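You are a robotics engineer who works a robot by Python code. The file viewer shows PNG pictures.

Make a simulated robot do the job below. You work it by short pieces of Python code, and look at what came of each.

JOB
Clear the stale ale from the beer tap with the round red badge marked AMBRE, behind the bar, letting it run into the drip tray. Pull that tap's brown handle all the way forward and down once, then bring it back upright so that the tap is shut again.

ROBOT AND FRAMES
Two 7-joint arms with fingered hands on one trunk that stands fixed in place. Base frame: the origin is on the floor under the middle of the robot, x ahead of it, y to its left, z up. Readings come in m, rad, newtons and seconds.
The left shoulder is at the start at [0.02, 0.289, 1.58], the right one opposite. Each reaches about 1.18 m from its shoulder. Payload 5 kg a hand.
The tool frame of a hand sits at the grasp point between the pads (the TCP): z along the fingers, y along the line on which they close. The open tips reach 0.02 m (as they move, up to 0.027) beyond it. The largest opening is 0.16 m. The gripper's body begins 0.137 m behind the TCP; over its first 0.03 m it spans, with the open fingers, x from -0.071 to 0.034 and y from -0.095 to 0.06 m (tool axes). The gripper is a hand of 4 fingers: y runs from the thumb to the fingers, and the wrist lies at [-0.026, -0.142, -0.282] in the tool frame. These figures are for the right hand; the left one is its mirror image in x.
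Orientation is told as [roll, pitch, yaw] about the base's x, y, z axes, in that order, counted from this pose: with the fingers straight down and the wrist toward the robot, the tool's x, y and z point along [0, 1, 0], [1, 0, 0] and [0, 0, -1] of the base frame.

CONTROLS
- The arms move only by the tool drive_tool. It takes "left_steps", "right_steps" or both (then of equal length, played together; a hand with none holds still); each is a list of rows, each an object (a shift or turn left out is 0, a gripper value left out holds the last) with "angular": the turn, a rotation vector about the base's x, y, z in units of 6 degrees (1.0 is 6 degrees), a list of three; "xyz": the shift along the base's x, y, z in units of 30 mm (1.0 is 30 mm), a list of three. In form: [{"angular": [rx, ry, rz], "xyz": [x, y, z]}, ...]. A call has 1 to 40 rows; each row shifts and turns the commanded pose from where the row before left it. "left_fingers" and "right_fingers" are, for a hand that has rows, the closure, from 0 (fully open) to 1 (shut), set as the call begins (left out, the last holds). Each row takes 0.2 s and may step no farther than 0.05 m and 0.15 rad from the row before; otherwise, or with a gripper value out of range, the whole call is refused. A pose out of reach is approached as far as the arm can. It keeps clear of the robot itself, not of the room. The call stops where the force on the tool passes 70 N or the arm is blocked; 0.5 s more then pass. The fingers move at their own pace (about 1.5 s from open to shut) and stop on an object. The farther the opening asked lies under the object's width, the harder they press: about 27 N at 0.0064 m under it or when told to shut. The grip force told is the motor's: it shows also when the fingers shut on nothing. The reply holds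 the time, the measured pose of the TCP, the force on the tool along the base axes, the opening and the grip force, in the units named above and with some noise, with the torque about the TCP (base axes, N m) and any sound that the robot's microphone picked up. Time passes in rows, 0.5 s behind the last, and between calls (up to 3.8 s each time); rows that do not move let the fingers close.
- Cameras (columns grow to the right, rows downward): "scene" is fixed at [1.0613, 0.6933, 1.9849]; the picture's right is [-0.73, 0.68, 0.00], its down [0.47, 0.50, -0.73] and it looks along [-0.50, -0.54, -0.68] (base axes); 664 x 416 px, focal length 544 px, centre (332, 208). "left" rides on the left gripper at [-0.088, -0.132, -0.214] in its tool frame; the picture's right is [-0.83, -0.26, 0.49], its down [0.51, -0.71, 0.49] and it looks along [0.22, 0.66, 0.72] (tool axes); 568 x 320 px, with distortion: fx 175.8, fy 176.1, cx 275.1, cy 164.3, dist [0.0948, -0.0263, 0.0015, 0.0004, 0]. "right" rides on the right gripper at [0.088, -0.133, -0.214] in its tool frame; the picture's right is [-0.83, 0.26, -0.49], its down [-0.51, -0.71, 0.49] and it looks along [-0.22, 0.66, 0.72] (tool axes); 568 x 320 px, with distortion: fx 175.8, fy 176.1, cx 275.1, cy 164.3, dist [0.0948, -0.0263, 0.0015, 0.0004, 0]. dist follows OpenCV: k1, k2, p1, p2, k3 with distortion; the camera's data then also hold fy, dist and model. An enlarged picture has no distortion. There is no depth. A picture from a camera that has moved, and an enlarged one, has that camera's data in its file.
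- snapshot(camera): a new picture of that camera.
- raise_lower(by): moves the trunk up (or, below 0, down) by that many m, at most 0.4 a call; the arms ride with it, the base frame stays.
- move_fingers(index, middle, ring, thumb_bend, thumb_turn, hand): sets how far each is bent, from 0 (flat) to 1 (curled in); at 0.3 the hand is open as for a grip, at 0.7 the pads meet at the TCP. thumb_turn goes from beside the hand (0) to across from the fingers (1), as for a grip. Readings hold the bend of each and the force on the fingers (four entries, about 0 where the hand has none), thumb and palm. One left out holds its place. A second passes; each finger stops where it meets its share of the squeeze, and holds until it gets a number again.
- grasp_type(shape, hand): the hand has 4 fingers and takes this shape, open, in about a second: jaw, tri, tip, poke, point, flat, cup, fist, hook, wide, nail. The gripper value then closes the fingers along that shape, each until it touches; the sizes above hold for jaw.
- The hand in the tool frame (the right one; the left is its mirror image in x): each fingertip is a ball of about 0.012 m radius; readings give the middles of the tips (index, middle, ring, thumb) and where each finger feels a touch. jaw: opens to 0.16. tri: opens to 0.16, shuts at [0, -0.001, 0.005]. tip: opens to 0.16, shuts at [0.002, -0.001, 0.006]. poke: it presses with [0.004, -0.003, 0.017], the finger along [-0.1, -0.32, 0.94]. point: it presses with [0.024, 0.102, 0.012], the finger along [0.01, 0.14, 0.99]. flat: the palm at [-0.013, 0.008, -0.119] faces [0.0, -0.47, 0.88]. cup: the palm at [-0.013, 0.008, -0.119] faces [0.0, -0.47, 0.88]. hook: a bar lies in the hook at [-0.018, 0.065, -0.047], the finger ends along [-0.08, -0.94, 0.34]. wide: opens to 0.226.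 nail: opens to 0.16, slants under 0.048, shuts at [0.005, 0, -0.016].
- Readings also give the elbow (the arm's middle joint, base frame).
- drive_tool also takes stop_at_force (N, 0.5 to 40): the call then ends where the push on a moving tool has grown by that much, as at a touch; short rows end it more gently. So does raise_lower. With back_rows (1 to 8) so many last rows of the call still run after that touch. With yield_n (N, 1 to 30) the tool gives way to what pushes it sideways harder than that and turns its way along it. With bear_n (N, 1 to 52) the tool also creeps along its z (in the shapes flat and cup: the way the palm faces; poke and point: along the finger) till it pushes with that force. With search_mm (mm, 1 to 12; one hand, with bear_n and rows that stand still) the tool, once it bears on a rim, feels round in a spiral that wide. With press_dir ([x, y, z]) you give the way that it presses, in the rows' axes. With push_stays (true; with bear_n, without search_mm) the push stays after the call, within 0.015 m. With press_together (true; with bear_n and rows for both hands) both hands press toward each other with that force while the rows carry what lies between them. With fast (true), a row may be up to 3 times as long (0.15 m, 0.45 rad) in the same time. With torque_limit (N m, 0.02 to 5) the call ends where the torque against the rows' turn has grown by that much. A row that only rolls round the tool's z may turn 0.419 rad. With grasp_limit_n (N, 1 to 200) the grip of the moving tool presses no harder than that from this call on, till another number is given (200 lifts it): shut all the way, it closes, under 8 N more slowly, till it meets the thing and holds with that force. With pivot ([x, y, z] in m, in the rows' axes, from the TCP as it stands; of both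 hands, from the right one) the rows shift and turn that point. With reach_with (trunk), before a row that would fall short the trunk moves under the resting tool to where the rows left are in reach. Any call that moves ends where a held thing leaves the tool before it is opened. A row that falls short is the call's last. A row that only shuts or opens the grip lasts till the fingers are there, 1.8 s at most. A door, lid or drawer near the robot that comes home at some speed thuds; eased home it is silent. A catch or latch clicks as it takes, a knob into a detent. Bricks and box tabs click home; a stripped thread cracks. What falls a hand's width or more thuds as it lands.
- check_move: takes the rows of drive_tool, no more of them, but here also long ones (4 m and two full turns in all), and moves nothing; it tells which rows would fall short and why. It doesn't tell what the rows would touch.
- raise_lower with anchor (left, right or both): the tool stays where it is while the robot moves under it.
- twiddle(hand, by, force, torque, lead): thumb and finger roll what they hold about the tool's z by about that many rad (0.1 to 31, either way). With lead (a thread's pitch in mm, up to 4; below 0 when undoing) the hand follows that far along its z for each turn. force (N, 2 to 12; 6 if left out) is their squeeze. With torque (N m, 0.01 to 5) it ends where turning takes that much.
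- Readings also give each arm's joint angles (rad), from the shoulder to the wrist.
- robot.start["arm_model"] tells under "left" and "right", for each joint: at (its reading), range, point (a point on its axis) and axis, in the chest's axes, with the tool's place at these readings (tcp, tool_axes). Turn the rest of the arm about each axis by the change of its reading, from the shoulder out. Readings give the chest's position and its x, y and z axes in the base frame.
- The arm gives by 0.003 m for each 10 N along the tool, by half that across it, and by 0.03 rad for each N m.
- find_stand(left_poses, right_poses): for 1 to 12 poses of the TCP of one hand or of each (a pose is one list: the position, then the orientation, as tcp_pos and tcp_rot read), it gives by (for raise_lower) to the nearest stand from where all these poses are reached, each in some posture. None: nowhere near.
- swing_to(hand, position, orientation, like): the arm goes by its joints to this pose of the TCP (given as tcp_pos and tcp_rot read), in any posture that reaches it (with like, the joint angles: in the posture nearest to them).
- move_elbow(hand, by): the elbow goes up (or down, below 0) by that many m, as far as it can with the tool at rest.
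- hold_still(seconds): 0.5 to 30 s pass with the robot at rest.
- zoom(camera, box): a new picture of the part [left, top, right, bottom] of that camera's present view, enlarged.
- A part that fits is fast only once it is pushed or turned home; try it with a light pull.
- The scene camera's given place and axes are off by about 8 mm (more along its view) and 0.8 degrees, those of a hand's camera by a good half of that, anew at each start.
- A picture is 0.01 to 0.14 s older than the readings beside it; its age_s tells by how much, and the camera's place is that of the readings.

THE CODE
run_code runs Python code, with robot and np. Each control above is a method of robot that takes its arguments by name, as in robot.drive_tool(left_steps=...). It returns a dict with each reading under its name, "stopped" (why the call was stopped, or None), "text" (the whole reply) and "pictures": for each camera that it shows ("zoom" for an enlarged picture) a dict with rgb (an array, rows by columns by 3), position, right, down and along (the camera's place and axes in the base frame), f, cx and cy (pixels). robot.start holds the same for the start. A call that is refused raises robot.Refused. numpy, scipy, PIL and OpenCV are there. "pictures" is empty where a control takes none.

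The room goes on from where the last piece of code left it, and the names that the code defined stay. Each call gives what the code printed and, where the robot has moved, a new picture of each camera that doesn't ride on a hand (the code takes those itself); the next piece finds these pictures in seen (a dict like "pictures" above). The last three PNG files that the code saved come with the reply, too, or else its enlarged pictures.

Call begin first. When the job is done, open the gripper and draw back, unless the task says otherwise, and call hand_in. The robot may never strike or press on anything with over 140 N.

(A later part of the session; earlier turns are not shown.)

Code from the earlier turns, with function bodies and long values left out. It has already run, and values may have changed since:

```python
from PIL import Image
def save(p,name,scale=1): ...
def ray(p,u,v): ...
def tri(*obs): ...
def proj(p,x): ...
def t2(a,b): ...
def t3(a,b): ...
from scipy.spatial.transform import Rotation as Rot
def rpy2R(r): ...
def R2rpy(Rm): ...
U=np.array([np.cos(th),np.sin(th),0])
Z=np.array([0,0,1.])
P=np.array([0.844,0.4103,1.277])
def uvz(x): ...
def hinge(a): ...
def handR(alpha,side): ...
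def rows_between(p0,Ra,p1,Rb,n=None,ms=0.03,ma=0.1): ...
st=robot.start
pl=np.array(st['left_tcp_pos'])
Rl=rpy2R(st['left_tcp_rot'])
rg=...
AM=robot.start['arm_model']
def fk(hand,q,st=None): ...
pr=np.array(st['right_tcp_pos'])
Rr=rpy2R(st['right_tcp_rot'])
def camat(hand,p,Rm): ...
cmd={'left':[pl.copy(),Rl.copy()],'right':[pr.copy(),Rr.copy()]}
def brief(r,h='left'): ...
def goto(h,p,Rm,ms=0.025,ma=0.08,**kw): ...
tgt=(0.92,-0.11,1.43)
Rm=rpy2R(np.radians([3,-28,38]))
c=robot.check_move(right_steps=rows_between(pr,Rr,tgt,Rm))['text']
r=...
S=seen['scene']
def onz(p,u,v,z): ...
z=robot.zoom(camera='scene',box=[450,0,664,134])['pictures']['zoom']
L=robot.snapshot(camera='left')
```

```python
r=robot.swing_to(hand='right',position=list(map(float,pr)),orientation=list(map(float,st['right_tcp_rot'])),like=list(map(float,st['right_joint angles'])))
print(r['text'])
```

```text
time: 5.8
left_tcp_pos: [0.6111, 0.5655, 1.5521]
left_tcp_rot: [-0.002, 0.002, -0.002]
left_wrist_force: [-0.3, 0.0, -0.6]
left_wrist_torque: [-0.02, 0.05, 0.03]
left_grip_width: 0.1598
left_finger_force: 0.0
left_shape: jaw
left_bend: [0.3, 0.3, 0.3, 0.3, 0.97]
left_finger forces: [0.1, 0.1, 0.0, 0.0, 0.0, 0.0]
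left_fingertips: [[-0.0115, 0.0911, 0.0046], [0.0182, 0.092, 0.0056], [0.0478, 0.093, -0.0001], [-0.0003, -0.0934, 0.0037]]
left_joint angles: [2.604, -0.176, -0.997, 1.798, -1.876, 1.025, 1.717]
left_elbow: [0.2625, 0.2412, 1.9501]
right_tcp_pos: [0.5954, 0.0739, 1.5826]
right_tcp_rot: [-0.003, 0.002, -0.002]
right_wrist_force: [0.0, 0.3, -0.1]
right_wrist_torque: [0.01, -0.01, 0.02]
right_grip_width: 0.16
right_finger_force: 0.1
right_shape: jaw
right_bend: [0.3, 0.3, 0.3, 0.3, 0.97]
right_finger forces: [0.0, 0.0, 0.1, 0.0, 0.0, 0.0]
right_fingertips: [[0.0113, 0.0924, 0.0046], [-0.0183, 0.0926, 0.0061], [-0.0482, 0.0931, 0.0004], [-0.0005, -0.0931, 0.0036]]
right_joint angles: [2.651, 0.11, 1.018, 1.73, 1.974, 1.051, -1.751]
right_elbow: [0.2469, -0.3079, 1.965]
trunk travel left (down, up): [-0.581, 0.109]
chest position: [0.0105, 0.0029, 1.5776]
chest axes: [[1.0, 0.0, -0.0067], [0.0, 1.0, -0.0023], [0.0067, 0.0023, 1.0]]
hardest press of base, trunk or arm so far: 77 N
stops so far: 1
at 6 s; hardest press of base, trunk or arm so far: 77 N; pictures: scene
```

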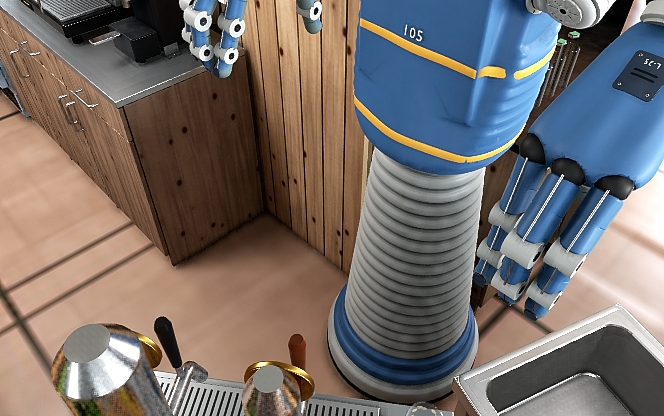

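```python
last=r
def pix(c,x):
    d=np.array(x)-c['position'];z=d@c['along']
    if z<=0.05: return None
    a,b=d@c['right']/z,d@c['down']/z;r2=a*a+b*b
    if r2>3.2: return None
    k=1+0.0948*r2-0.0263*r2*r2
    return np.array([275.1+175.8*a*k,164.3+176.1*b*k])
def search(hand,targets,free):
    q0=np.array(last[hand+'_joint angles']);out=[]
    for q5 in np.arange(-2.7,2.71,0.15):
        for q6 in np.arange(-1.8,1.81,0.15):
            for q7 in np.arange(-2.8,2.81,0.35):
                q=q0.copy();q[4:]=q5,q6,q7
                if np.abs(q-q0).sum()>4.2: continue
                p,Rm,pts=fk(hand,q,last);c=camat(hand,p,Rm)
                px=[pix(c,t) for t in targets]
                if all(x is not None and free(x) for x in px): out.append((np.abs(q-q0).sum(),q,p,px))
    out.sort(key=lambda a:a[0]);return out
o=search('left',[(0.25,-0.4,1.95),(0.1,-0.4,1.65)],lambda x:330<x[0]<560 and 10<x[1]<310)
for a in o[:6]: print(round(a[0],2),a[1].round(2),a[2].round(2),np.round(a[3]))
o2=search('right',[(0.3,0.35,2.0),(0.1,0.4,1.65)],lambda x:8<x[0]<240 and 10<x[1]<310)
for a in o2[:6]: print(round(a[0],2),a[1].round(2),a[2].round(2),np.round(a[3]))
```

```text
2.48 [ 2.65  0.11  1.02  1.73  1.35 -0.45 -1.4 ] [0.4  0.35 1.79] [[195.  20.]
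 [ 53. 299.]]
2.63 [ 2.65  0.11  1.02  1.73  1.35 -0.6  -1.4 ] [0.36 0.34 1.8 ] [[235.  57.]
 [118. 289.]]
3.13 [ 2.65  0.11  1.02  1.73  1.2  -0.6  -1.05] [0.34 0.33 1.79] [[208.  50.]
 [159. 289.]]
3.63 [ 2.65  0.11  1.02  1.73  1.05 -0.6  -0.7 ] [0.33 0.33 1.78] [[167.  47.]
 [188. 285.]]
3.78 [ 2.65  0.11  1.02  1.73  1.05 -0.75 -0.7 ] [0.29 0.31 1.79] [[210.  49.]
 [224. 258.]]
3.98 [ 2.65  0.11  1.02  1.73  1.05 -0.6  -0.35] [0.33 0.33 1.8 ] [[126. 113.]
 [233. 303.]]
at 6 s; hardest press of base, trunk or arm so far: 77 N; pictures: none, as the robot has not moved
```

```python
def search2(hand,targets,free,lim=6):
    q0=np.array(last[hand+'_joint angles']);out=[]
    for q5 in np.arange(-2.7,2.81,0.15):
        if abs(q5-q0[4])>2: continue
        for q6 in np.arange(-1.9,1.96,0.175):
            q=q0.copy();q[4:6]=q5,q6
            for q7 in np.arange(-2.9,2.91,0.29):
                q[6]=q7
                if np.abs(q-q0).sum()>lim: continue
                p,Rm,pts=fk(hand,q,last)
                if p[2]>1.75 or p[0]<0.26: continue
                c=camat(hand,p,Rm)
                px=[pix(c,t) for t in targets]
                if all(x is not None and free(x) for x in px): out.append((np.abs(q-q0).sum(),q.copy(),p,px,c))
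    out.sort(key=lambda a:a[0]);return out
fr=lambda x:(8<x[0]<240 and 10<x[1]<310) or (8<x[0]<560 and 8<x[1]<95)
fl=lambda x:(330<x[0]<560 and 10<x[1]<310) or (8<x[0]<560 and 8<x[1]<95)
for h,t,f in (('right',[(0.1,-0.42,1.7)],fr),('right',[(0.2,-0.42,1.82)],fr),('left',[(0.15,-0.42,1.8)],fl),('right',[(0.15,0.45,1.8)],fr),('left',[(0.1,0.45,1.7)],fl)):
    o=search2(h,t,f,4);print(h,t,len(o))
    for a in o[:4]: print('  ',round(a[0],2),a[1][4:].round(2),a[2].round(2),np.round(a[3]),a[4]['position'].round(2))
```

```text
right [(0.1, -0.42, 1.7)] 31
   2.44 [ 2.4   1.6  -0.29] [ 0.5  -0.03  1.57] [[533.  76.]] [0.56 0.04 1.82]
   2.5 [1.95 1.78 0.  ] [ 0.61 -0.12  1.66] [[552.  52.]] [0.57 0.01 1.89]
   2.58 [2.25 1.6  0.  ] [ 0.55 -0.06  1.59] [[542.   9.]] [0.57 0.01 1.85]
   2.59 [ 2.55  1.6  -0.29] [ 0.46 -0.01  1.56] [[506.  62.]] [0.56 0.04 1.8 ]
right [(0.2, -0.42, 1.82)] 21
   2.31 [ 2.1   1.78 -0.29] [ 0.56 -0.11  1.62] [[547.  49.]] [0.57 0.03 1.85]
   2.38 [ 1.95  1.95 -0.29] [ 0.57 -0.16  1.67] [[496.  89.]] [0.57 0.02 1.86]
   2.46 [ 2.25  1.78 -0.29] [ 0.52 -0.1   1.6 ] [[528.  41.]] [0.57 0.03 1.83]
   2.47 [ 2.55  1.78 -0.58] [ 0.42 -0.06  1.57] [[520.  86.]] [0.54 0.05 1.78]
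left [(0.15, -0.42, 1.8)] 50
   1.02 [-1.95  1.95  1.74] [0.46 0.33 1.65] [[553.  98.]] [0.4  0.47 1.87]
   1.17 [-2.1   1.95  1.74] [0.43 0.35 1.64] [[539.  78.]] [0.39 0.47 1.87]
   1.27 [-1.95  1.95  1.45] [0.47 0.34 1.64] [[516.  27.]] [0.37 0.48 1.84]
   1.27 [-1.8   1.95  1.45] [0.5  0.33 1.66] [[541.  38.]] [0.38 0.48 1.84]
right [(0.15, 0.45, 1.8)] 119
   2.16 [ 1.2  -0.32 -1.74] [0.45 0.33 1.74] [[96. 43.]] [0.33 0.11 1.83]
   2.28 [ 1.35 -0.32 -2.03] [0.46 0.34 1.75] [[107.  20.]] [0.34 0.11 1.81]
   2.31 [ 1.05 -0.32 -1.74] [0.46 0.32 1.72] [[131.  10.]] [0.34 0.1  1.81]
   2.45 [ 1.2  -0.32 -1.45] [0.44 0.34 1.75] [[ 61. 109.]] [0.33 0.12 1.86]
left [(0.1, 0.45, 1.7)] 15
   1.67 [-2.7   1.6   1.45] [0.31 0.52 1.57] [[555. 255.]] [0.35 0.5  1.83]
   1.84 [-2.7   1.78  1.45] [0.29 0.47 1.59] [[468. 264.]] [0.36 0.5  1.85]
   2.02 [-2.7   1.95  1.45] [0.28 0.44 1.63] [[409. 274.]] [0.36 0.5  1.87]
   2.13 [-2.7   1.78  1.16] [0.29 0.49 1.59] [[485. 188.]] [0.34 0.53 1.85]
at 6 s; hardest press of base, trunk or arm so far: 77 N; pictures: none, as the robot has not moved
```

```python
def swingq(hand,q):
    global last
    q0=last[hand+'_joint angles'];p0,Ra,_=fk(hand,q0,last)
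    p,Rm,_=fk(hand,q,last)
    p=p+(np.array(last[hand+'_tcp_pos'])-p0)
    r=robot.swing_to(hand=hand,position=list(map(float,p)),orientation=list(map(float,R2rpy(Rm))),like=list(map(float,q)))
    last=r;cmd[hand]=[np.array(r[hand+'_tcp_pos']),rpy2R(r[hand+'_tcp_rot'])];brief(r,hand)
    print([l for l in r['text'].split('\n') if 'lean' in l or 'hard' in l or 'sound' in l or 'heard' in l])
    return r
q=np.array(last['left_joint angles']);q[4:]=-2.3,1.88,1.4
p,Rm,_=fk('left',q,last);c=camat('left',p,Rm);print(p,pix(c,(0.15,-0.42,1.8)),pix(c,(0.02,-0.29,1.58)))
r=swingq('left',q)
L=robot.snapshot(camera='left');save(L['pictures']['left'],'l.png',2)
```

```text
[0.38393915 0.39611183 1.59749809] [495.6207739  -46.56926389] [475.86675819  71.95990098]
t 8.1 stop None | uvz [-0.3603  0.2662  1.5903] rot [-33.5  10.7 -49.8] F [0.3, 0.2, -0.5] T [-0.04, 0.01, 0.03] w 0.1596 g 0.1 q [2.641, -0.148, -0.948, 1.798, -2.321, 1.831, 1.429] el [0.2506, 0.2521, 1.9593]
['hardest press of base, trunk or arm so far: 77 N']
at 8 s; hardest press of base, trunk or arm so far: 77 N; pictures: scene, l.png
```

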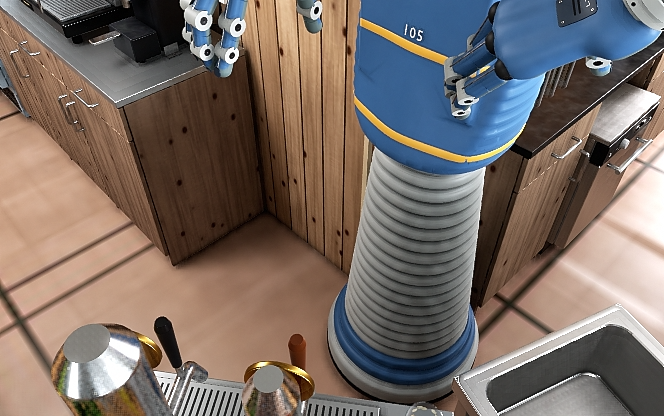

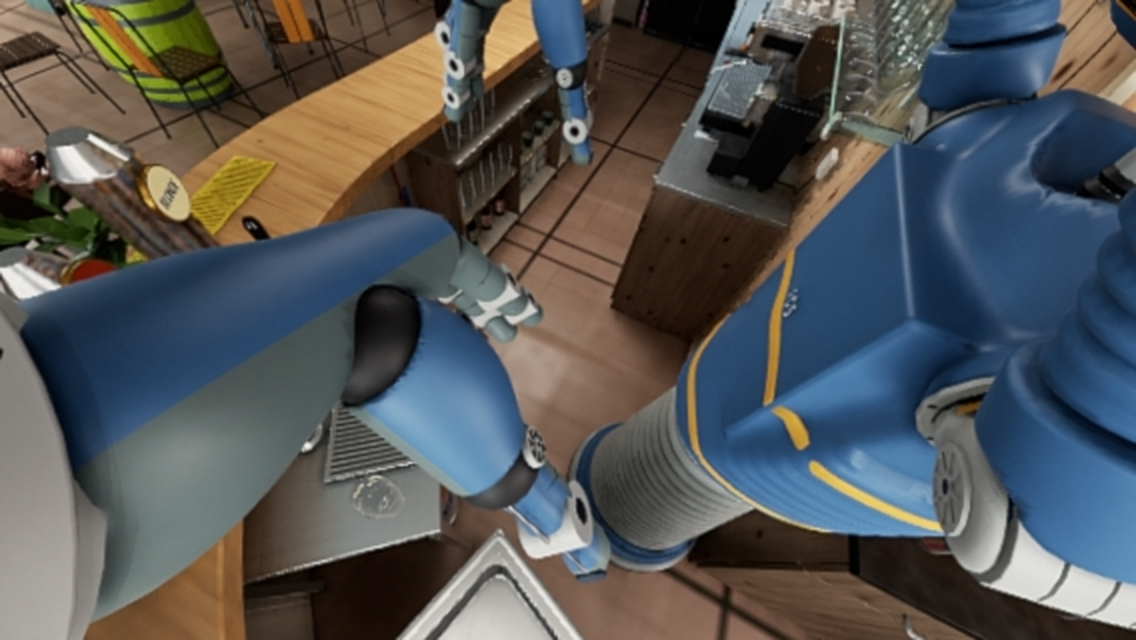

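```python
zz=robot.zoom(camera='left',box=[390,0,520,90])['pictures']['zoom'];save(zz,'z.png',2)
print({k:v for k,v in zz.items() if k!='rgb'})
```

```text
{'position': array([0.3741, 0.4989, 1.839 ]), 'right': array([-0.895 , -0.4342,  0.1022]), 'down': array([-0.4151,  0.7268, -0.5472]), 'along': array([ 0.1633, -0.5322, -0.8307]), 'f': 662.1, 'cx': -347.5, 'cy': 578.1, 'age_s': 0.046}
at 8 s; hardest press of base, trunk or arm so far: 77 N; pictures: z.png
```

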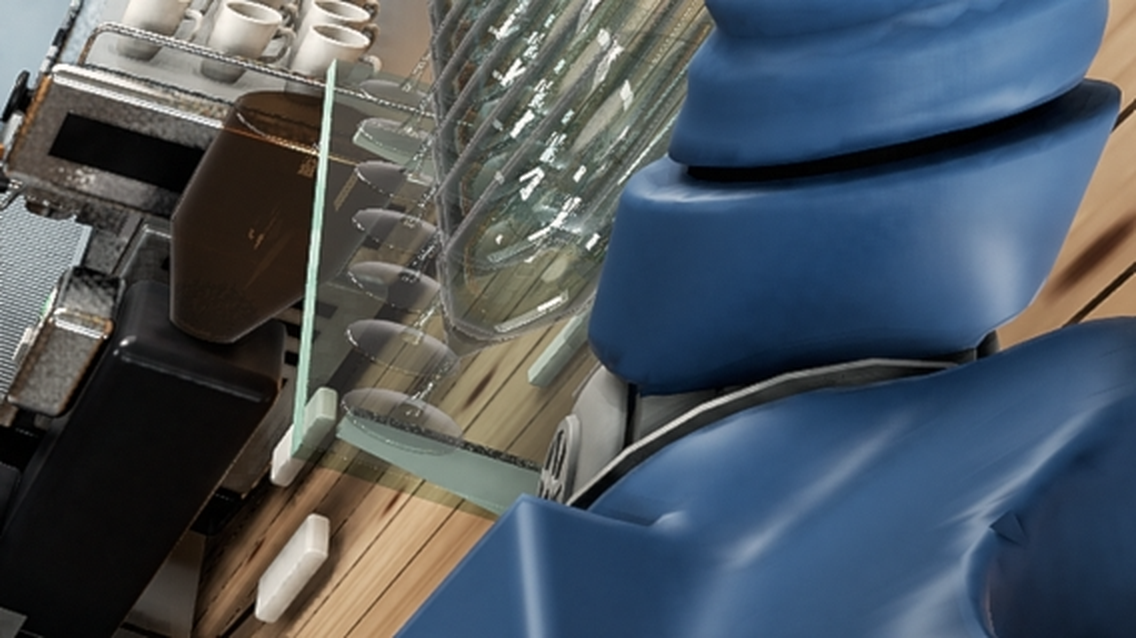

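```python
def onplane(p,u,v,ax,val):
    o,d=ray(p,u,v);return (o+d*(val-o[ax])/d[ax]).round(3)
for y in (-0.38,-0.43,-0.5,-0.6):
    c=onplane(zz,297/2,455/2,1,y);print(y,c,onplane(zz,332/2,62/2,2,c[2]),onplane(zz,500/2,516/2,2,c[2]))
from scipy.optimize import least_squares
def stz(dz):
    s=dict(last);s['chest position']=list(np.array(last['chest position'])+[0,0,dz]);return s
def ik(hand,p,Rm,q0,s,w=0.02):
    rg=np.array(AM[hand]['range'])
    def f(q):
        a,B,_=fk(hand,q,s)
        return np.r_[(a-p)*5,Rot.from_matrix(B@Rm.T).as_rotvec(),w*(q-q0)]
    r=least_squares(f,np.clip(q0,rg[:,0]+.03,rg[:,1]-.03),bounds=(rg[:,0]+.02,rg[:,1]-.02))
    return r.x,np.linalg.norm(r.fun[:6])
def sim(hand,poses,q,s,every=1):
    p,Rm,_=fk(hand,q,s)
    for j,(p1,R1) in enumerate(poses):
        n=max(1,int(max(np.linalg.norm(p1-p)/0.04,Rot.from_matrix(R1@Rm.T).magnitude()/0.15)))
        w=Rot.from_matrix(R1@Rm.T).as_rotvec()
        for i in range(1,n+1):
            q,e=ik(hand,p+(p1-p)*i/n,Rot.from_rotvec(w*i/n).as_matrix()@Rm,q,s)
        p,Rm=p1,R1
        if j%every==0:
            pts=fk(hand,q,s)[2];print(j,q.round(2),round(e,3),'elbow',pts[3].round(2),'wrist',pts[5].round(2))
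    return q
for dz in (0,):
  for al in (30,):
    poses=[(P+rg*Z+handR(al,-1)@np.array([0,0,-0.12]),handR(al,-1))]+[(P+hinge(a)@Z*rg,handR(al+a,-1)) for a in range(0,101,10)]
    sim('left',poses,np.array(st['left_joint angles']),stz(dz))
```

```text
-0.38 [ 0.171 -0.38   1.51 ] [ 0.168 -1.117  1.51 ] [ 0.066 -0.387  1.51 ]
-0.43 [ 0.159 -0.43   1.492] [ 0.156 -1.205  1.492] [ 0.049 -0.435  1.492]
-0.5 [ 0.143 -0.5    1.466] [ 0.14  -1.333  1.466] [ 0.025 -0.505  1.466]
-0.6 [ 0.12  -0.6    1.428] [ 0.116 -1.519  1.428] [-0.011 -0.607  1.428]
0 [ 2.48 -0.28 -0.62  1.66 -1.57  0.88  0.81] 0.0 elbow [0.31 0.18 1.9 ] wrist [0.62 0.41 1.75]
1 [ 2.28 -0.16 -0.59  1.54 -1.47  0.81  0.67] 0.0 elbow [0.37 0.23 1.85] wrist [0.66 0.45 1.64]
2 [ 2.3  -0.29 -0.61  1.74 -1.11  0.81  0.31] 0.001 elbow [0.36 0.18 1.85] wrist [0.61 0.41 1.62]
3 [ 2.31 -0.38 -0.57  1.9  -0.75  0.85 -0.05] 0.001 elbow [0.35 0.14 1.84] wrist [0.57 0.38 1.58]
4 [ 2.32 -0.38 -0.46  2.02 -0.41  0.92 -0.47] 0.001 elbow [0.35 0.14 1.84] wrist [0.53 0.35 1.54]
5 [ 2.27 -0.38 -0.37  2.1  -0.14  1.09 -0.78] 0.0 elbow [0.36 0.13 1.82] wrist [0.5  0.32 1.48]
6 [ 2.17 -0.38 -0.31  2.13  0.06  1.31 -1.  ] 0.0 elbow [0.38 0.13 1.79] wrist [0.47 0.31 1.42]
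7 [ 2.04 -0.38 -0.28  2.1   0.2   1.53 -1.15] 0.0 elbow [0.41 0.13 1.74] wrist [0.46 0.29 1.36]
8 [ 1.88 -0.38 -0.29  2.02  0.31  1.72 -1.26] 0.0 elbow [0.43 0.13 1.67] wrist [0.45 0.29 1.29]
9 [ 1.72 -0.37 -0.33  1.89  0.39  1.88 -1.36] 0.0 elbow [0.44 0.13 1.61] wrist [0.45 0.29 1.22]
10 [ 1.56 -0.37 -0.4   1.73  0.47  1.99 -1.44] 0.0 elbow [0.44 0.14 1.54] wrist [0.47 0.3  1.16]
11 [ 1.4  -0.38 -0.52  1.53  0.58  1.99 -1.51] 0.065 elbow [0.43 0.14 1.48] wrist [0.49 0.31 1.1 ]
at 8 s; hardest press of base, trunk or arm so far: 77 N; pictures: none, as the robot has not moved
```

```python
q0=np.array(last['right_joint angles'])
def cost(q):
    p,Rm,pts=fk('right',q,last);c=camat('right',p,Rm)
    d=(P+0.05*Z-0.05*U)-c['position'];d/=np.linalg.norm(d)
    want=c['along']+c['right']*(-0.62)+c['down']*(-0.15);want/=np.linalg.norm(want)
    return np.r_[(q[1]+0.03)*10,(c['position']-[0.76,-0.17,1.64])*4,(d-want)*3,max(0,1.45-p[2])*10,0.12*(q-q0)]
rgR=np.array(AM['right']['range'])
s=least_squares(cost,q0,bounds=(rgR[:,0]+.15,rgR[:,1]-.15));qR=s.x
for t in np.linspace(0,1,6):
    q=q0+(qR-q0)*t;p,Rm,pts=fk('right',q,last);print(q.round(2),'tcp',p.round(2),'elbow',pts[3].round(3),'wrist',pts[5].round(2))
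c=camat('right',p,Rm);print(uvz(c['position']),pix(c,P),pix(c,P+0.14*Z),pix(c,P-0.14*U),np.degrees(R2rpy(Rm)))
```

```text
[ 2.65  0.11  1.02  1.73  1.97  1.05 -1.75] tcp [0.59 0.07 1.59] elbow [ 0.247 -0.309  1.964] wrist [0.44 0.04 1.87]
[ 2.55  0.08  0.84  1.55  1.83  0.64 -1.81] tcp [0.75 0.1  1.61] elbow [ 0.288 -0.3    1.937] wrist [0.56 0.   1.84]
[ 2.45  0.05  0.66  1.37  1.68  0.23 -1.87] tcp [0.87 0.09 1.63] elbow [ 0.326 -0.293  1.906] wrist [ 0.65 -0.06  1.81]
[ 2.35  0.03  0.48  1.19  1.53 -0.18 -1.93] tcp [0.94 0.07 1.64] elbow [ 0.359 -0.286  1.871] wrist [ 0.73 -0.12  1.77]
[ 2.25 -0.    0.3   1.01  1.39 -0.59 -1.99] tcp [0.96 0.05 1.62] elbow [ 0.388 -0.279  1.834] wrist [ 0.78 -0.18  1.75]
[ 2.15 -0.03  0.12  0.83  1.24 -1.01 -2.05] tcp [0.93 0.02 1.57] elbow [ 0.412 -0.273  1.795] wrist [ 0.82 -0.23  1.73]
[-0.4274 -0.3974  1.638 ] [165.27283735 149.879767  ] [198.76066508 124.97283807] [112.41883835 134.49123175] [-25.11040322 -29.64957302  87.42713501]
at 8 s; hardest press of base, trunk or arm so far: 77 N; pictures: none, as the robot has not moved
```

```python
for t in (0.3,0.65,1.0):
    q=q0+(qR-q0)*t
    r=swingq('right',q)
    if r['stopped'] or 'leant' in r['text'] or r['right_joint angles'][1]>0.125: print(r['text']);break
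R=robot.snapshot(camera='right');save(R['pictures']['right'],'r.png',2)
```

```text
t 10.0 stop None | uvz [-0.207  -0.2295  1.6147] rot [ 11.9 -19.8  10.8] F [-0.6, -0.1, 0.1] T [0.0, 0.05, -0.02] w 0.16 g 0.1 q [2.491, 0.093, 0.785, 1.473, 1.698, 0.463, -1.815] el [0.3125, -0.3073, 1.9183]
['hardest press of base, trunk or arm so far: 77 N']
t 12.9 stop None | uvz [-0.1137 -0.3403  1.6319] rot [ -2.2 -39.4  41.3] F [0.3, -0.1, 0.5] T [0.02, 0.04, 0.04] w 0.16 g 0.1 q [2.313, 0.056, 0.501, 1.152, 1.438, -0.239, -1.953] el [0.371, -0.2954, 1.8612]
['hardest press of base, trunk or arm so far: 77 N']
t 15.3 stop None | uvz [-0.1596 -0.3642  1.5608] rot [-24.9 -29.6  87.2] F [0.0, -0.1, -0.1] T [0.02, 0.02, -0.02] w 0.16 g 0.0 q [2.152, 0.002, 0.194, 0.834, 1.161, -0.969, -2.047] el [0.4167, -0.2821, 1.7957]
['hardest press of base, trunk or arm so far: 77 N']
at 15 s; hardest press of base, trunk or arm so far: 77 N; pictures: scene, r.png
```

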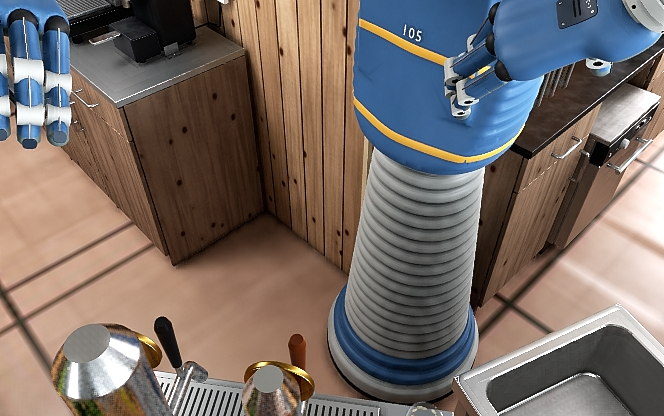

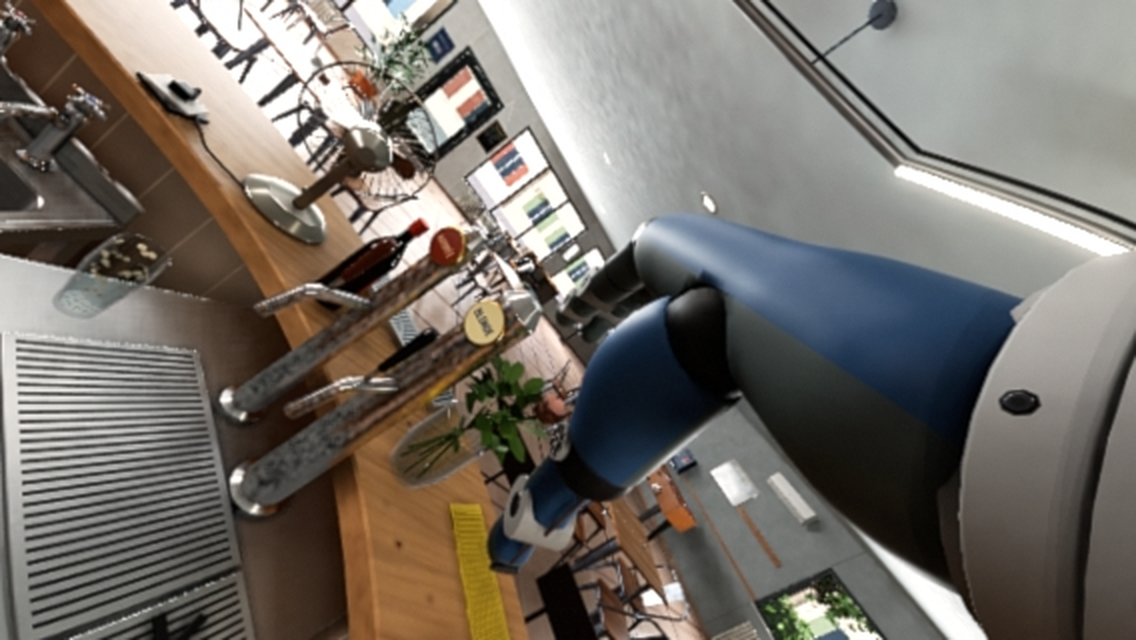

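```python
def upright(p,name,scale=2):
    # turn picture so that world-up is up
    a=proj(p,P);b=proj(p,P+0.1*Z);ang=np.degrees(np.arctan2(b[0]-a[0],-(b[1]-a[1])))
    im=Image.fromarray(p['rgb']).resize((p['rgb'].shape[1]*scale,p['rgb'].shape[0]*scale),Image.LANCZOS).rotate(ang,expand=True,resample=Image.BICUBIC);im.save(name)
ref=robot.zoom(camera='right',box=[120,105,230,170])['pictures']['zoom'];save(ref,'ref.png',2)
for n,x in (('top',(0.844,0.4103,1.414)),('hbot',(0.8432,0.4105,1.314)),('stem',(0.8444,0.4104,1.2827)),('tip',(0.8057,0.3806,1.2034))): print(n,(proj(ref,x)*2).round())
AL=28;rg=0.108
G=P+rg*Z;RG=handR(AL,-1);H=G+RG@np.array([0,0,-0.13])
poses=[(H,RG)]+[(P+hinge(a)@Z*rg,handR(AL+a,-1)) for a in range(0,101,10)]
rows=[];p,Rm=cmd['left']
for q,Rq in poses:
    rows+=rows_between(p,Rm,q,Rq,n=1);p,Rm=q,Rq
print(robot.check_move(left_steps=rows)['text'])
sim('left',poses,np.array(last['left_joint angles']),last)
```

```text
top [758. 165.]
hbot [527. 345.]
stem [461. 402.]
tip [139. 504.]
every row is in reach
left fingertips at the last pose, as now bent (base frame): [[0.822, 0.278, 1.253], [0.809, 0.267, 1.278], [0.792, 0.252, 1.297], [0.703, 0.419, 1.262]]
0 [ 2.44 -0.33 -0.71  1.63 -1.56  0.99  0.87] 0.0 elbow [0.32 0.17 1.89] wrist [0.62 0.42 1.76]
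1 [ 2.24 -0.21 -0.68  1.52 -1.44  0.91  0.73] 0.0 elbow [0.39 0.22 1.83] wrist [0.67 0.46 1.65]
2 [ 2.26 -0.33 -0.68  1.72 -1.13  0.88  0.4 ] 0.001 elbow [0.37 0.16 1.83] wrist [0.62 0.42 1.62]
3 [ 2.3  -0.38 -0.59  1.89 -0.8   0.85  0.01] 0.001 elbow [0.36 0.14 1.84] wrist [0.58 0.38 1.59]
4 [ 2.32 -0.38 -0.47  2.02 -0.46  0.91 -0.41] 0.001 elbow [0.35 0.14 1.84] wrist [0.54 0.35 1.54]
5 [ 2.28 -0.38 -0.38  2.1  -0.18  1.07 -0.74] 0.0 elbow [0.36 0.13 1.83] wrist [0.5  0.33 1.49]
6 [ 2.19 -0.38 -0.32  2.13  0.03  1.28 -0.96] 0.0 elbow [0.38 0.13 1.79] wrist [0.48 0.31 1.43]
7 [ 2.06 -0.38 -0.28  2.11  0.18  1.5  -1.12] 0.0 elbow [0.41 0.13 1.74] wrist [0.46 0.3  1.37]
8 [ 1.9  -0.38 -0.29  2.04  0.3   1.7  -1.24] 0.0 elbow [0.43 0.13 1.68] wrist [0.45 0.29 1.3 ]
9 [ 1.74 -0.38 -0.32  1.92  0.39  1.86 -1.33] 0.0 elbow [0.44 0.13 1.62] wrist [0.45 0.29 1.23]
10 [ 1.59 -0.36 -0.37  1.76  0.44  1.98 -1.43] 0.0 elbow [0.45 0.14 1.55] wrist [0.46 0.3  1.17]
11 [ 1.42 -0.38 -0.5   1.57  0.57  1.99 -1.49] 0.056 elbow [0.44 0.14 1.49] wrist [0.49 0.31 1.11]
at 15 s; hardest press of base, trunk or arm so far: 77 N; pictures: scene, ref.png
```

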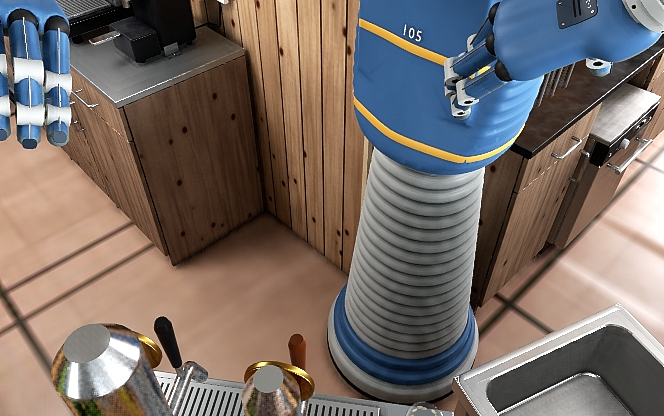

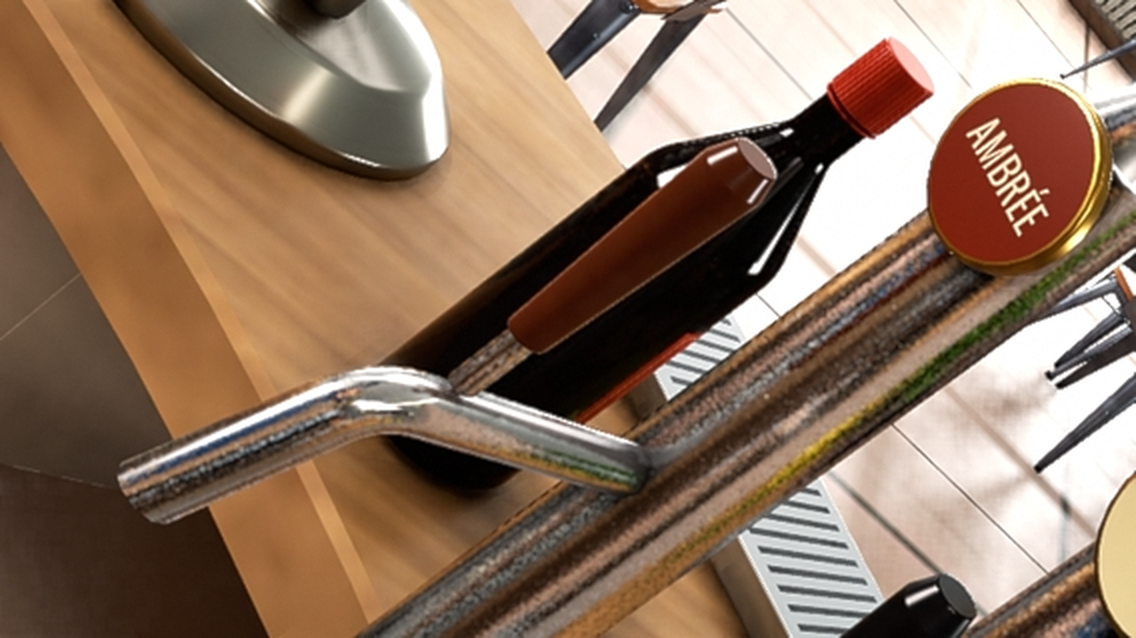

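```python
r=robot.grasp_type(shape='tri',hand='left');print(r['left_fingertips'],r['left_bend'])
mid=(cmd['left'][0]+H)/2+np.array([-0.02,0,0.02])
Rmid=Rot.from_rotvec(0.7*Rot.from_matrix(RG@cmd['left'][1].T).as_rotvec()).as_matrix()@cmd['left'][1]
r=goto('left',mid,Rmid,ms=0.018,ma=0.06,left_fingers=0.45);last=r
if not r['stopped'] and 'leant' not in r['text']:
    r=goto('left',H,RG,ms=0.015,ma=0.05);last=r
print(r['text'])
L=robot.snapshot(camera='left');save(L['pictures']['left'],'l.png',2)
R=robot.snapshot(camera='right');save(R['pictures']['right'],'r.png',2)
```

```text
[[-0.0147, 0.091, 0.0049], [0.0167, 0.0917, 0.0057], [0.0456, -0.0109, -0.0813], [-0.0003, -0.0934, 0.0037]] [0.31, 0.3, 0.93, 0.3, 0.97]
t 20.3 stop None | uvz [-0.2294  0.1451  1.5682] rot [  9.3   2.7 -50.6] F [0.3, -0.3, 1.1] T [0.0, 0.0, -0.02] w 0.0875 g 0.0 q [2.735, -0.353, -0.829, 1.906, -1.934, 1.325, 1.07] el [0.2102, 0.1583, 1.9619]
t 24.1 stop None | uvz [-6.5400e-02  7.0000e-04  1.5006e+00] rot [ 27.4   0.1 -52.7] F [-0.1, -0.2, -0.2] T [0.05, -0.04, -0.02] w 0.0875 g 0.0 q [2.573, -0.201, -0.518, 1.667, -1.731, 0.82, 0.89] el [0.2811, 0.2183, 1.934]
time: 24.1
left_tcp_pos: [0.7917, 0.371, 1.5006]
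left_tcp_rot: [0.478, 0.002, -0.919]
left_wrist_force: [-0.1, -0.2, -0.2]
left_wrist_torque: [0.05, -0.04, -0.02]
left_grip_width: 0.0875
left_finger_force: 0.0
left_shape: tri
left_bend: [0.48, 0.48, 0.95, 0.48, 1.0]
left_finger forces: [0.0, 0.0, 0.0, 0.0, 0.1, 0.1]
left_fingertips: [[-0.0159, 0.056, 0.0068], [0.0143, 0.0558, 0.0061], [0.0456, -0.0113, -0.0864], [-0.0001, -0.0565, 0.0055]]
left_joint angles: [2.573, -0.201, -0.518, 1.667, -1.731, 0.82, 0.89]
left_elbow: [0.2811, 0.2183, 1.934]
right_tcp_pos: [0.939, 0.0252, 1.5613]
right_tcp_rot: [-0.437, -0.516, 1.524]
right_wrist_force: [0.1, -0.6, 0.1]
right_wrist_torque: [0.05, 0.01, -0.01]
right_grip_width: 0.16
right_finger_force: 0.0
right_shape: jaw
right_bend: [0.3, 0.3, 0.3, 0.3, 0.97]
right_finger forces: [0.0, 0.0, 0.0, 0.0, 0.0, 0.0]
right_fingertips: [[0.0113, 0.0924, 0.0046], [-0.0183, 0.0926, 0.0061], [-0.0482, 0.0931, 0.0004], [-0.0005, -0.0931, 0.0036]]
right_joint angles: [2.161, 0.003, 0.197, 0.85, 1.162, -0.963, -2.054]
right_elbow: [0.4145, -0.2861, 1.7983]
left joints allow a turn about the tool's z of: [2.618, -1.047]
trunk travel left (down, up): [-0.581, 0.109]
chest position: [0.0158, 0.0016, 1.5775]
chest axes: [[1.0, 0.0, -0.0096], [0.0, 1.0, -0.0009], [0.0096, 0.0009, 1.0]]
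hardest press of base, trunk or arm so far: 77 N
stops so far: 1
at 24 s; hardest press of base, trunk or arm so far: 77 N; pictures: scene, l.png, r.png
```

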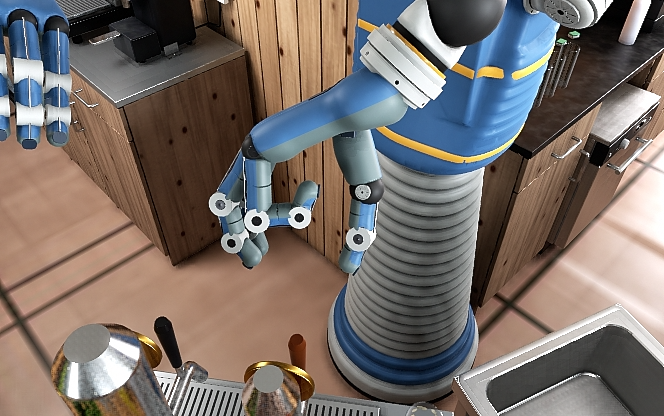

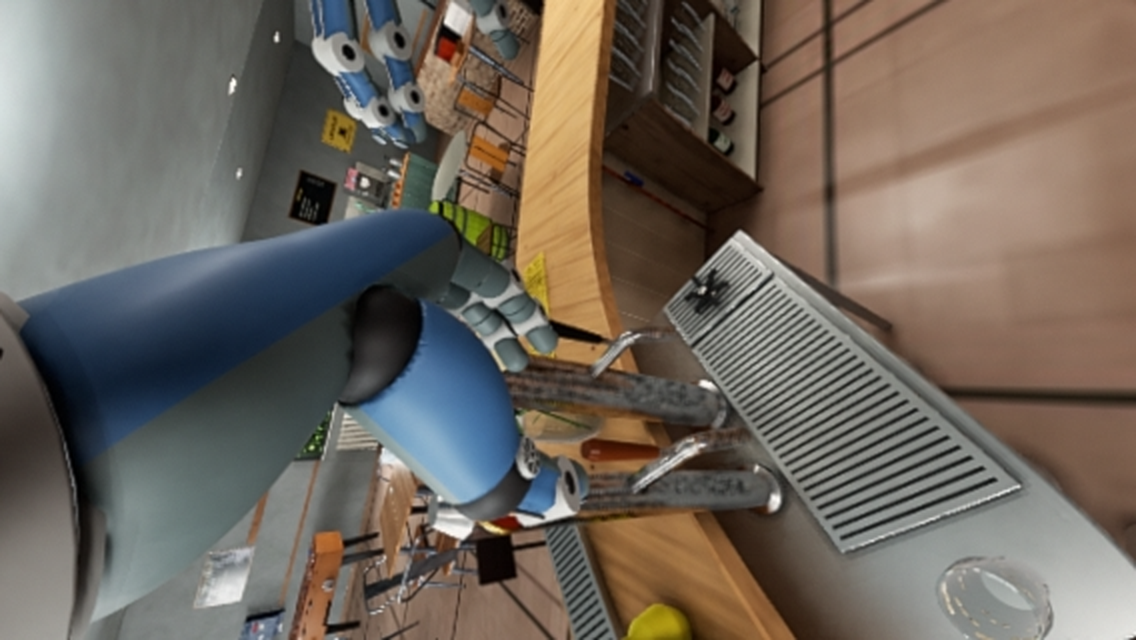

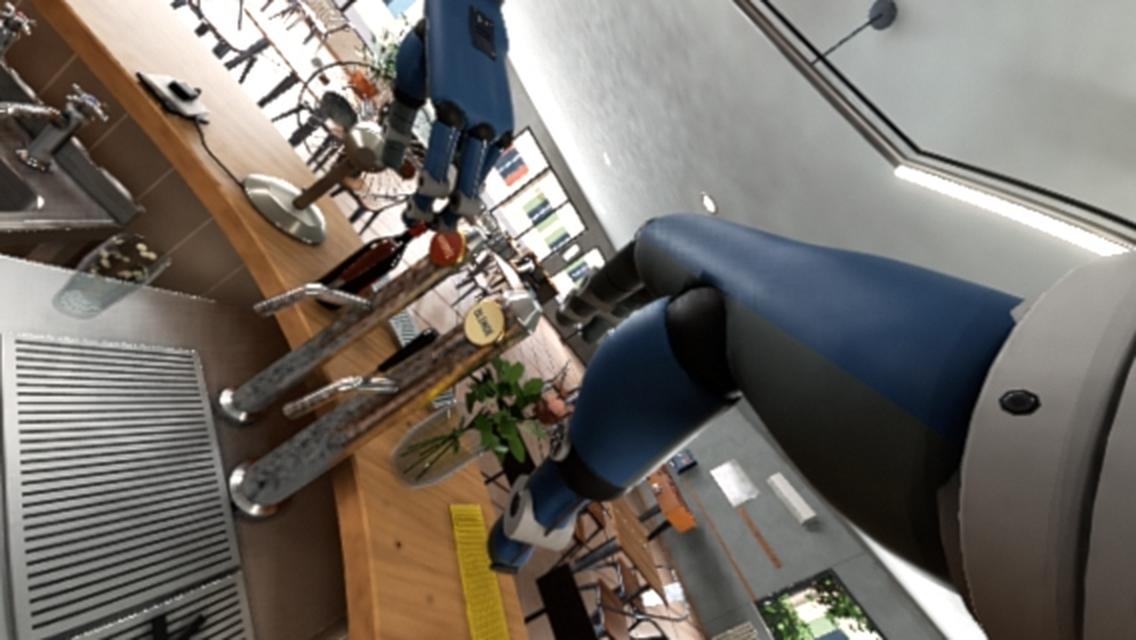

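```python
def sync(h,r): cmd[h]=[np.array(r[h+'_tcp_pos']),rpy2R(r[h+'_tcp_rot'])]
za=robot.zoom(camera='left',box=[275,195,385,257])['pictures']['zoom'];save(za,'za.png',2)
r=robot.hold_still(seconds=0.5);sync('left',r)
r=goto('left',G+RG@np.array([0,0,-0.06]),RG,ms=0.008,stop_at_force=5);last=r
zb=robot.zoom(camera='left',box=[255,175,385,250])['pictures']['zoom'];save(zb,'zb.png',2)
zc=robot.zoom(camera='right',box=[120,85,240,165])['pictures']['zoom'];save(zc,'zc.png',2)
for z in (za,zb,zc):
    print([(n,(proj(z,x)*2).round().tolist()) for n,x in (('top',(0.844,0.4103,1.414)),('hbot',(0.8432,0.4105,1.314)),('stem',(0.8444,0.4104,1.2827)),('tip',(0.8057,0.3806,1.2034)))])
```

```text
t 28.1 stop None | uvz [-2.8100e-02  5.0000e-04  1.4381e+00] rot [ 27.6   0.1 -52.5] F [-0.1, -0.5, -0.7] T [0.01, -0.03, 0.01] w 0.0875 g 0.0 q [2.459, -0.134, -0.496, 1.618, -1.651, 0.764, 0.775] el [0.3256, 0.2443, 1.9026]
[('top', [193.0, 318.0]), ('hbot', [550.0, 328.0]), ('stem', [638.0, 329.0]), ('tip', [997.0, 230.0])]
[('top', [206.0, 334.0]), ('hbot', [572.0, 357.0]), ('stem', [659.0, 361.0]), ('tip', [1003.0, 270.0])]
[('top', [680.0, 295.0]), ('hbot', [491.0, 442.0]), ('stem', [438.0, 489.0]), ('tip', [174.0, 572.0])]
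at 28 s; hardest press of base, trunk or arm so far: 77 N; pictures: scene, za.png, zb.png, zc.png
```

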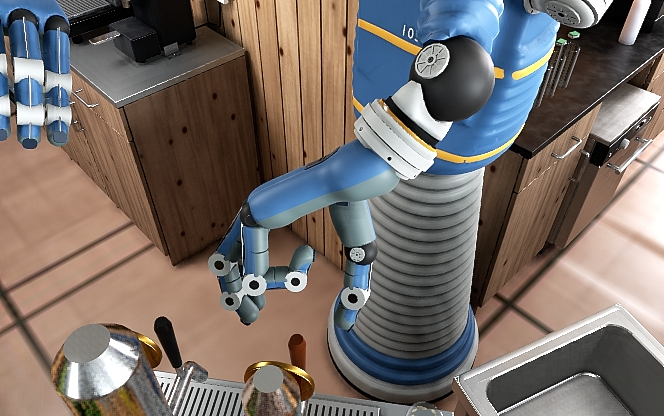

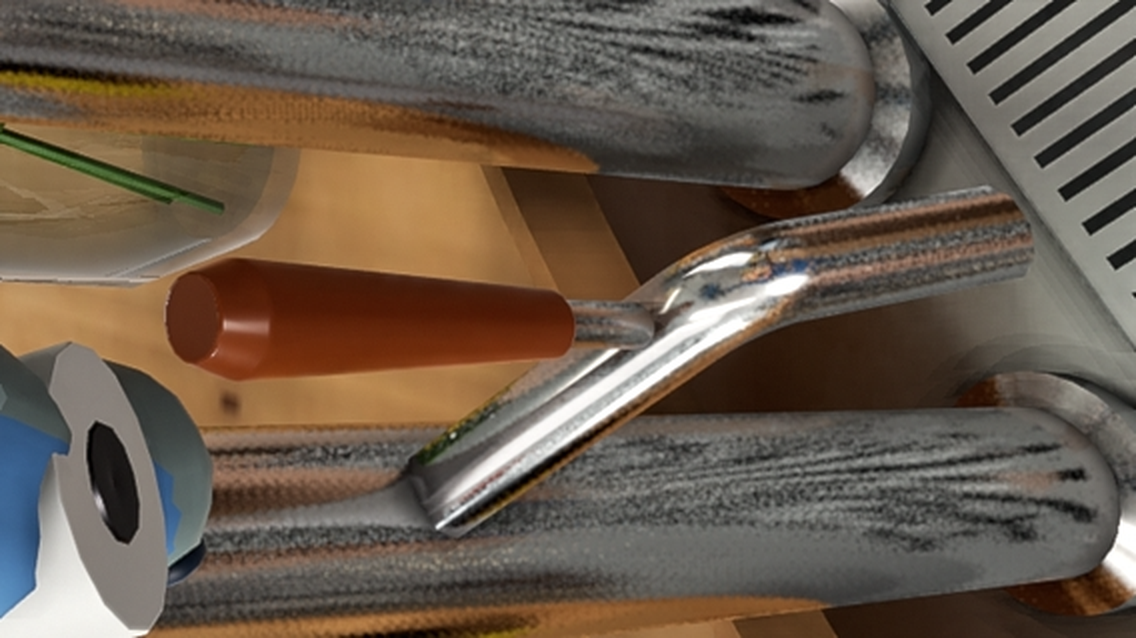

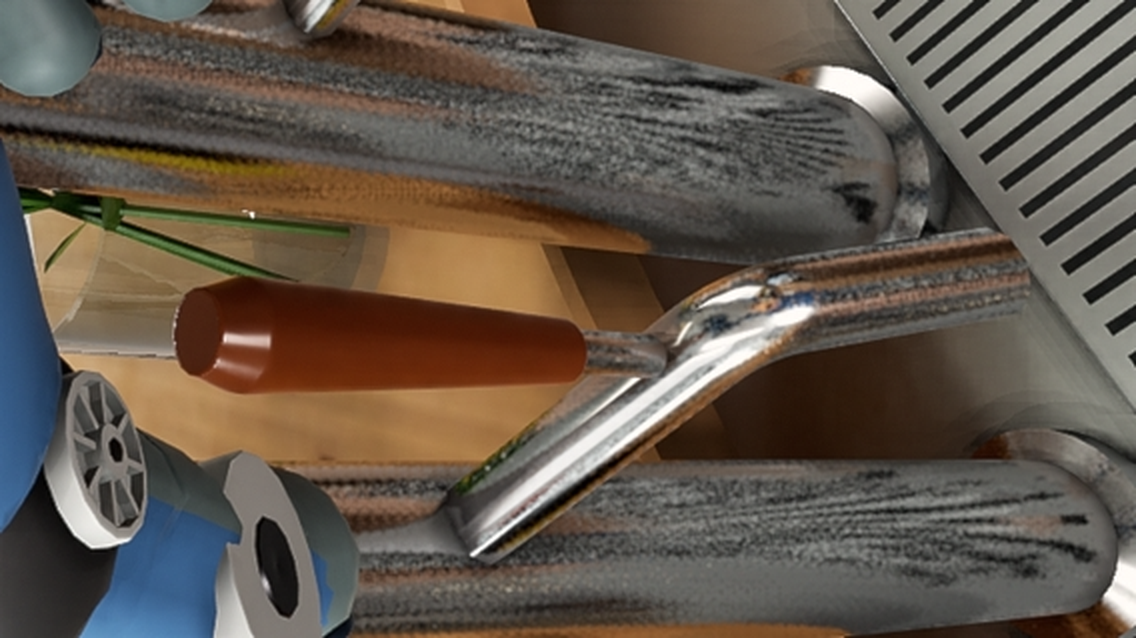

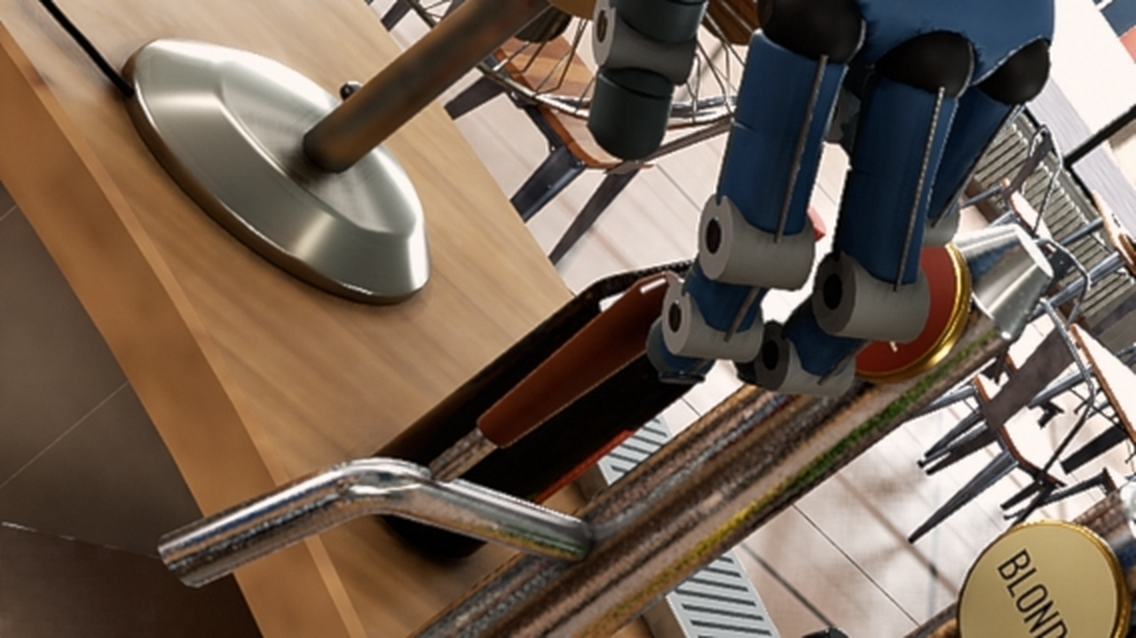

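```python
r=goto('left',G,RG,ms=0.008,stop_at_force=5);last=r
if not r['stopped']:
    r=robot.drive_tool(left_steps=[{}]*3,left_fingers=0.7);brief(r);print(r['left_finger forces'],r['left_fingertips'])
    r=robot.drive_tool(left_steps=[{}]*6,left_fingers=1.0,grasp_limit_n=20);brief(r);last=r
print(r['text'])
zb=robot.zoom(camera='left',box=[225,140,385,240])['pictures']['zoom'];save(zb,'zb.png',2)
zc=robot.zoom(camera='right',box=[120,85,240,165])['pictures']['zoom'];save(zc,'zc.png',2)
zs2=robot.zoom(camera='scene',box=[210,296,400,416])['pictures']['zoom'];save(zs2,'zs.png',1.5)
```

```text
t 31.0 stop None | uvz [-4.0000e-04  1.0000e-04  1.3859e+00] rot [ 27.6   0.1 -52.5] F [0.0, -0.5, 0.2] T [0.02, 0.01, -0.02] w 0.0875 g 0.1 q [2.363, -0.07, -0.468, 1.553, -1.613, 0.723, 0.707] el [0.3566, 0.2713, 1.8748]
t 32.7 stop None | uvz [ 9.000e-04 -5.000e-04  1.385e+00] rot [ 27.6   0.1 -52.5] F [0.7, 0.0, 0.1] T [0.0, 0.02, 0.04] w 0.0483 g 0.0 q [2.363, -0.07, -0.468, 1.555, -1.611, 0.723, 0.703] el [0.3562, 0.2747, 1.8729]
[0.0, 0.0, 0.0, 0.0, 0.0, 0.1] [[-0.015, 0.036, 0.0063], [0.0166, 0.0355, 0.006], [0.0456, -0.0113, -0.0864], [0.0004, -0.037, 0.0035]]
t 35.7 stop None | uvz [ 1.0000e-03 -2.0000e-04  1.3852e+00] rot [ 27.6   0.  -52.5] F [0.6, 1.0, 1.1] T [-0.11, 0.04, 0.02] w 0.0077 g 20.2 q [2.363, -0.068, -0.468, 1.553, -1.613, 0.724, 0.705] el [0.3562, 0.2747, 1.8729]
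time: 35.7
left_tcp_pos: [0.8449, 0.4107, 1.3852]
left_tcp_rot: [0.481, 0.0, -0.917]
left_wrist_force: [0.6, 1.0, 1.1]
left_mean force: [0.16, -0.05, 0.22]
left_wrist_torque: [-0.11, 0.04, 0.02]
left_grip_width: 0.0077
left_finger_force: 20.2
left_shape: tri
left_bend: [0.68, 0.71, 1.0, 0.65, 1.0]
left_finger forces: [12.4, 8.5, 0.1, 0.0, 17.8, 0.1]
left_fingertips: [[-0.016, 0.0137, 0.0066], [0.0146, 0.0086, 0.0052], [0.0454, -0.0082, -0.1021], [0.0002, -0.0228, 0.0033]]
left_touch: [[-0.0116, 0.0062, 0.0084], [0.008, 0.0048, 0.0019], -, [-0.0012, -0.0117, 0.0035]]
left_joint angles: [2.363, -0.068, -0.468, 1.553, -1.613, 0.724, 0.705]
left_elbow: [0.3562, 0.2747, 1.8729]
right_tcp_pos: [0.9374, 0.0247, 1.5608]
right_tcp_rot: [-0.436, -0.519, 1.525]
right_wrist_force: [-0.4, 0.2, 1.3]
right_mean force: [-0.03, 0.13, 0.1]
right_wrist_torque: [0.03, -0.01, 0.0]
right_grip_width: 0.16
right_finger_force: 0.1
right_shape: jaw
right_bend: [0.3, 0.3, 0.3, 0.3, 0.97]
right_finger forces: [0.1, 0.0, 0.1, 0.0, 0.1, 0.0]
right_fingertips: [[0.0113, 0.0924, 0.0046], [-0.0183, 0.0926, 0.0061], [-0.0482, 0.0931, 0.0004], [-0.0005, -0.0931, 0.0036]]
right_joint angles: [2.162, 0.005, 0.199, 0.853, 1.162, -0.962, -2.056]
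right_elbow: [0.4088, -0.2821, 1.7996]
left joints allow a turn about the tool's z of: [2.793, -1.222]
trunk travel left (down, up): [-0.581, 0.109]
chest position: [0.0145, 0.0027, 1.5772]
chest axes: [[1.0, 0.0001, -0.0096], [-0.0001, 1.0, -0.0014], [0.0096, 0.0014, 1.0]]
hardest press of base, trunk or arm so far: 77 N
stops so far: 1
at 36 s; hardest press of base, trunk or arm so far: 77 N; pictures: scene, zb.png, zc.png, zs.png
```

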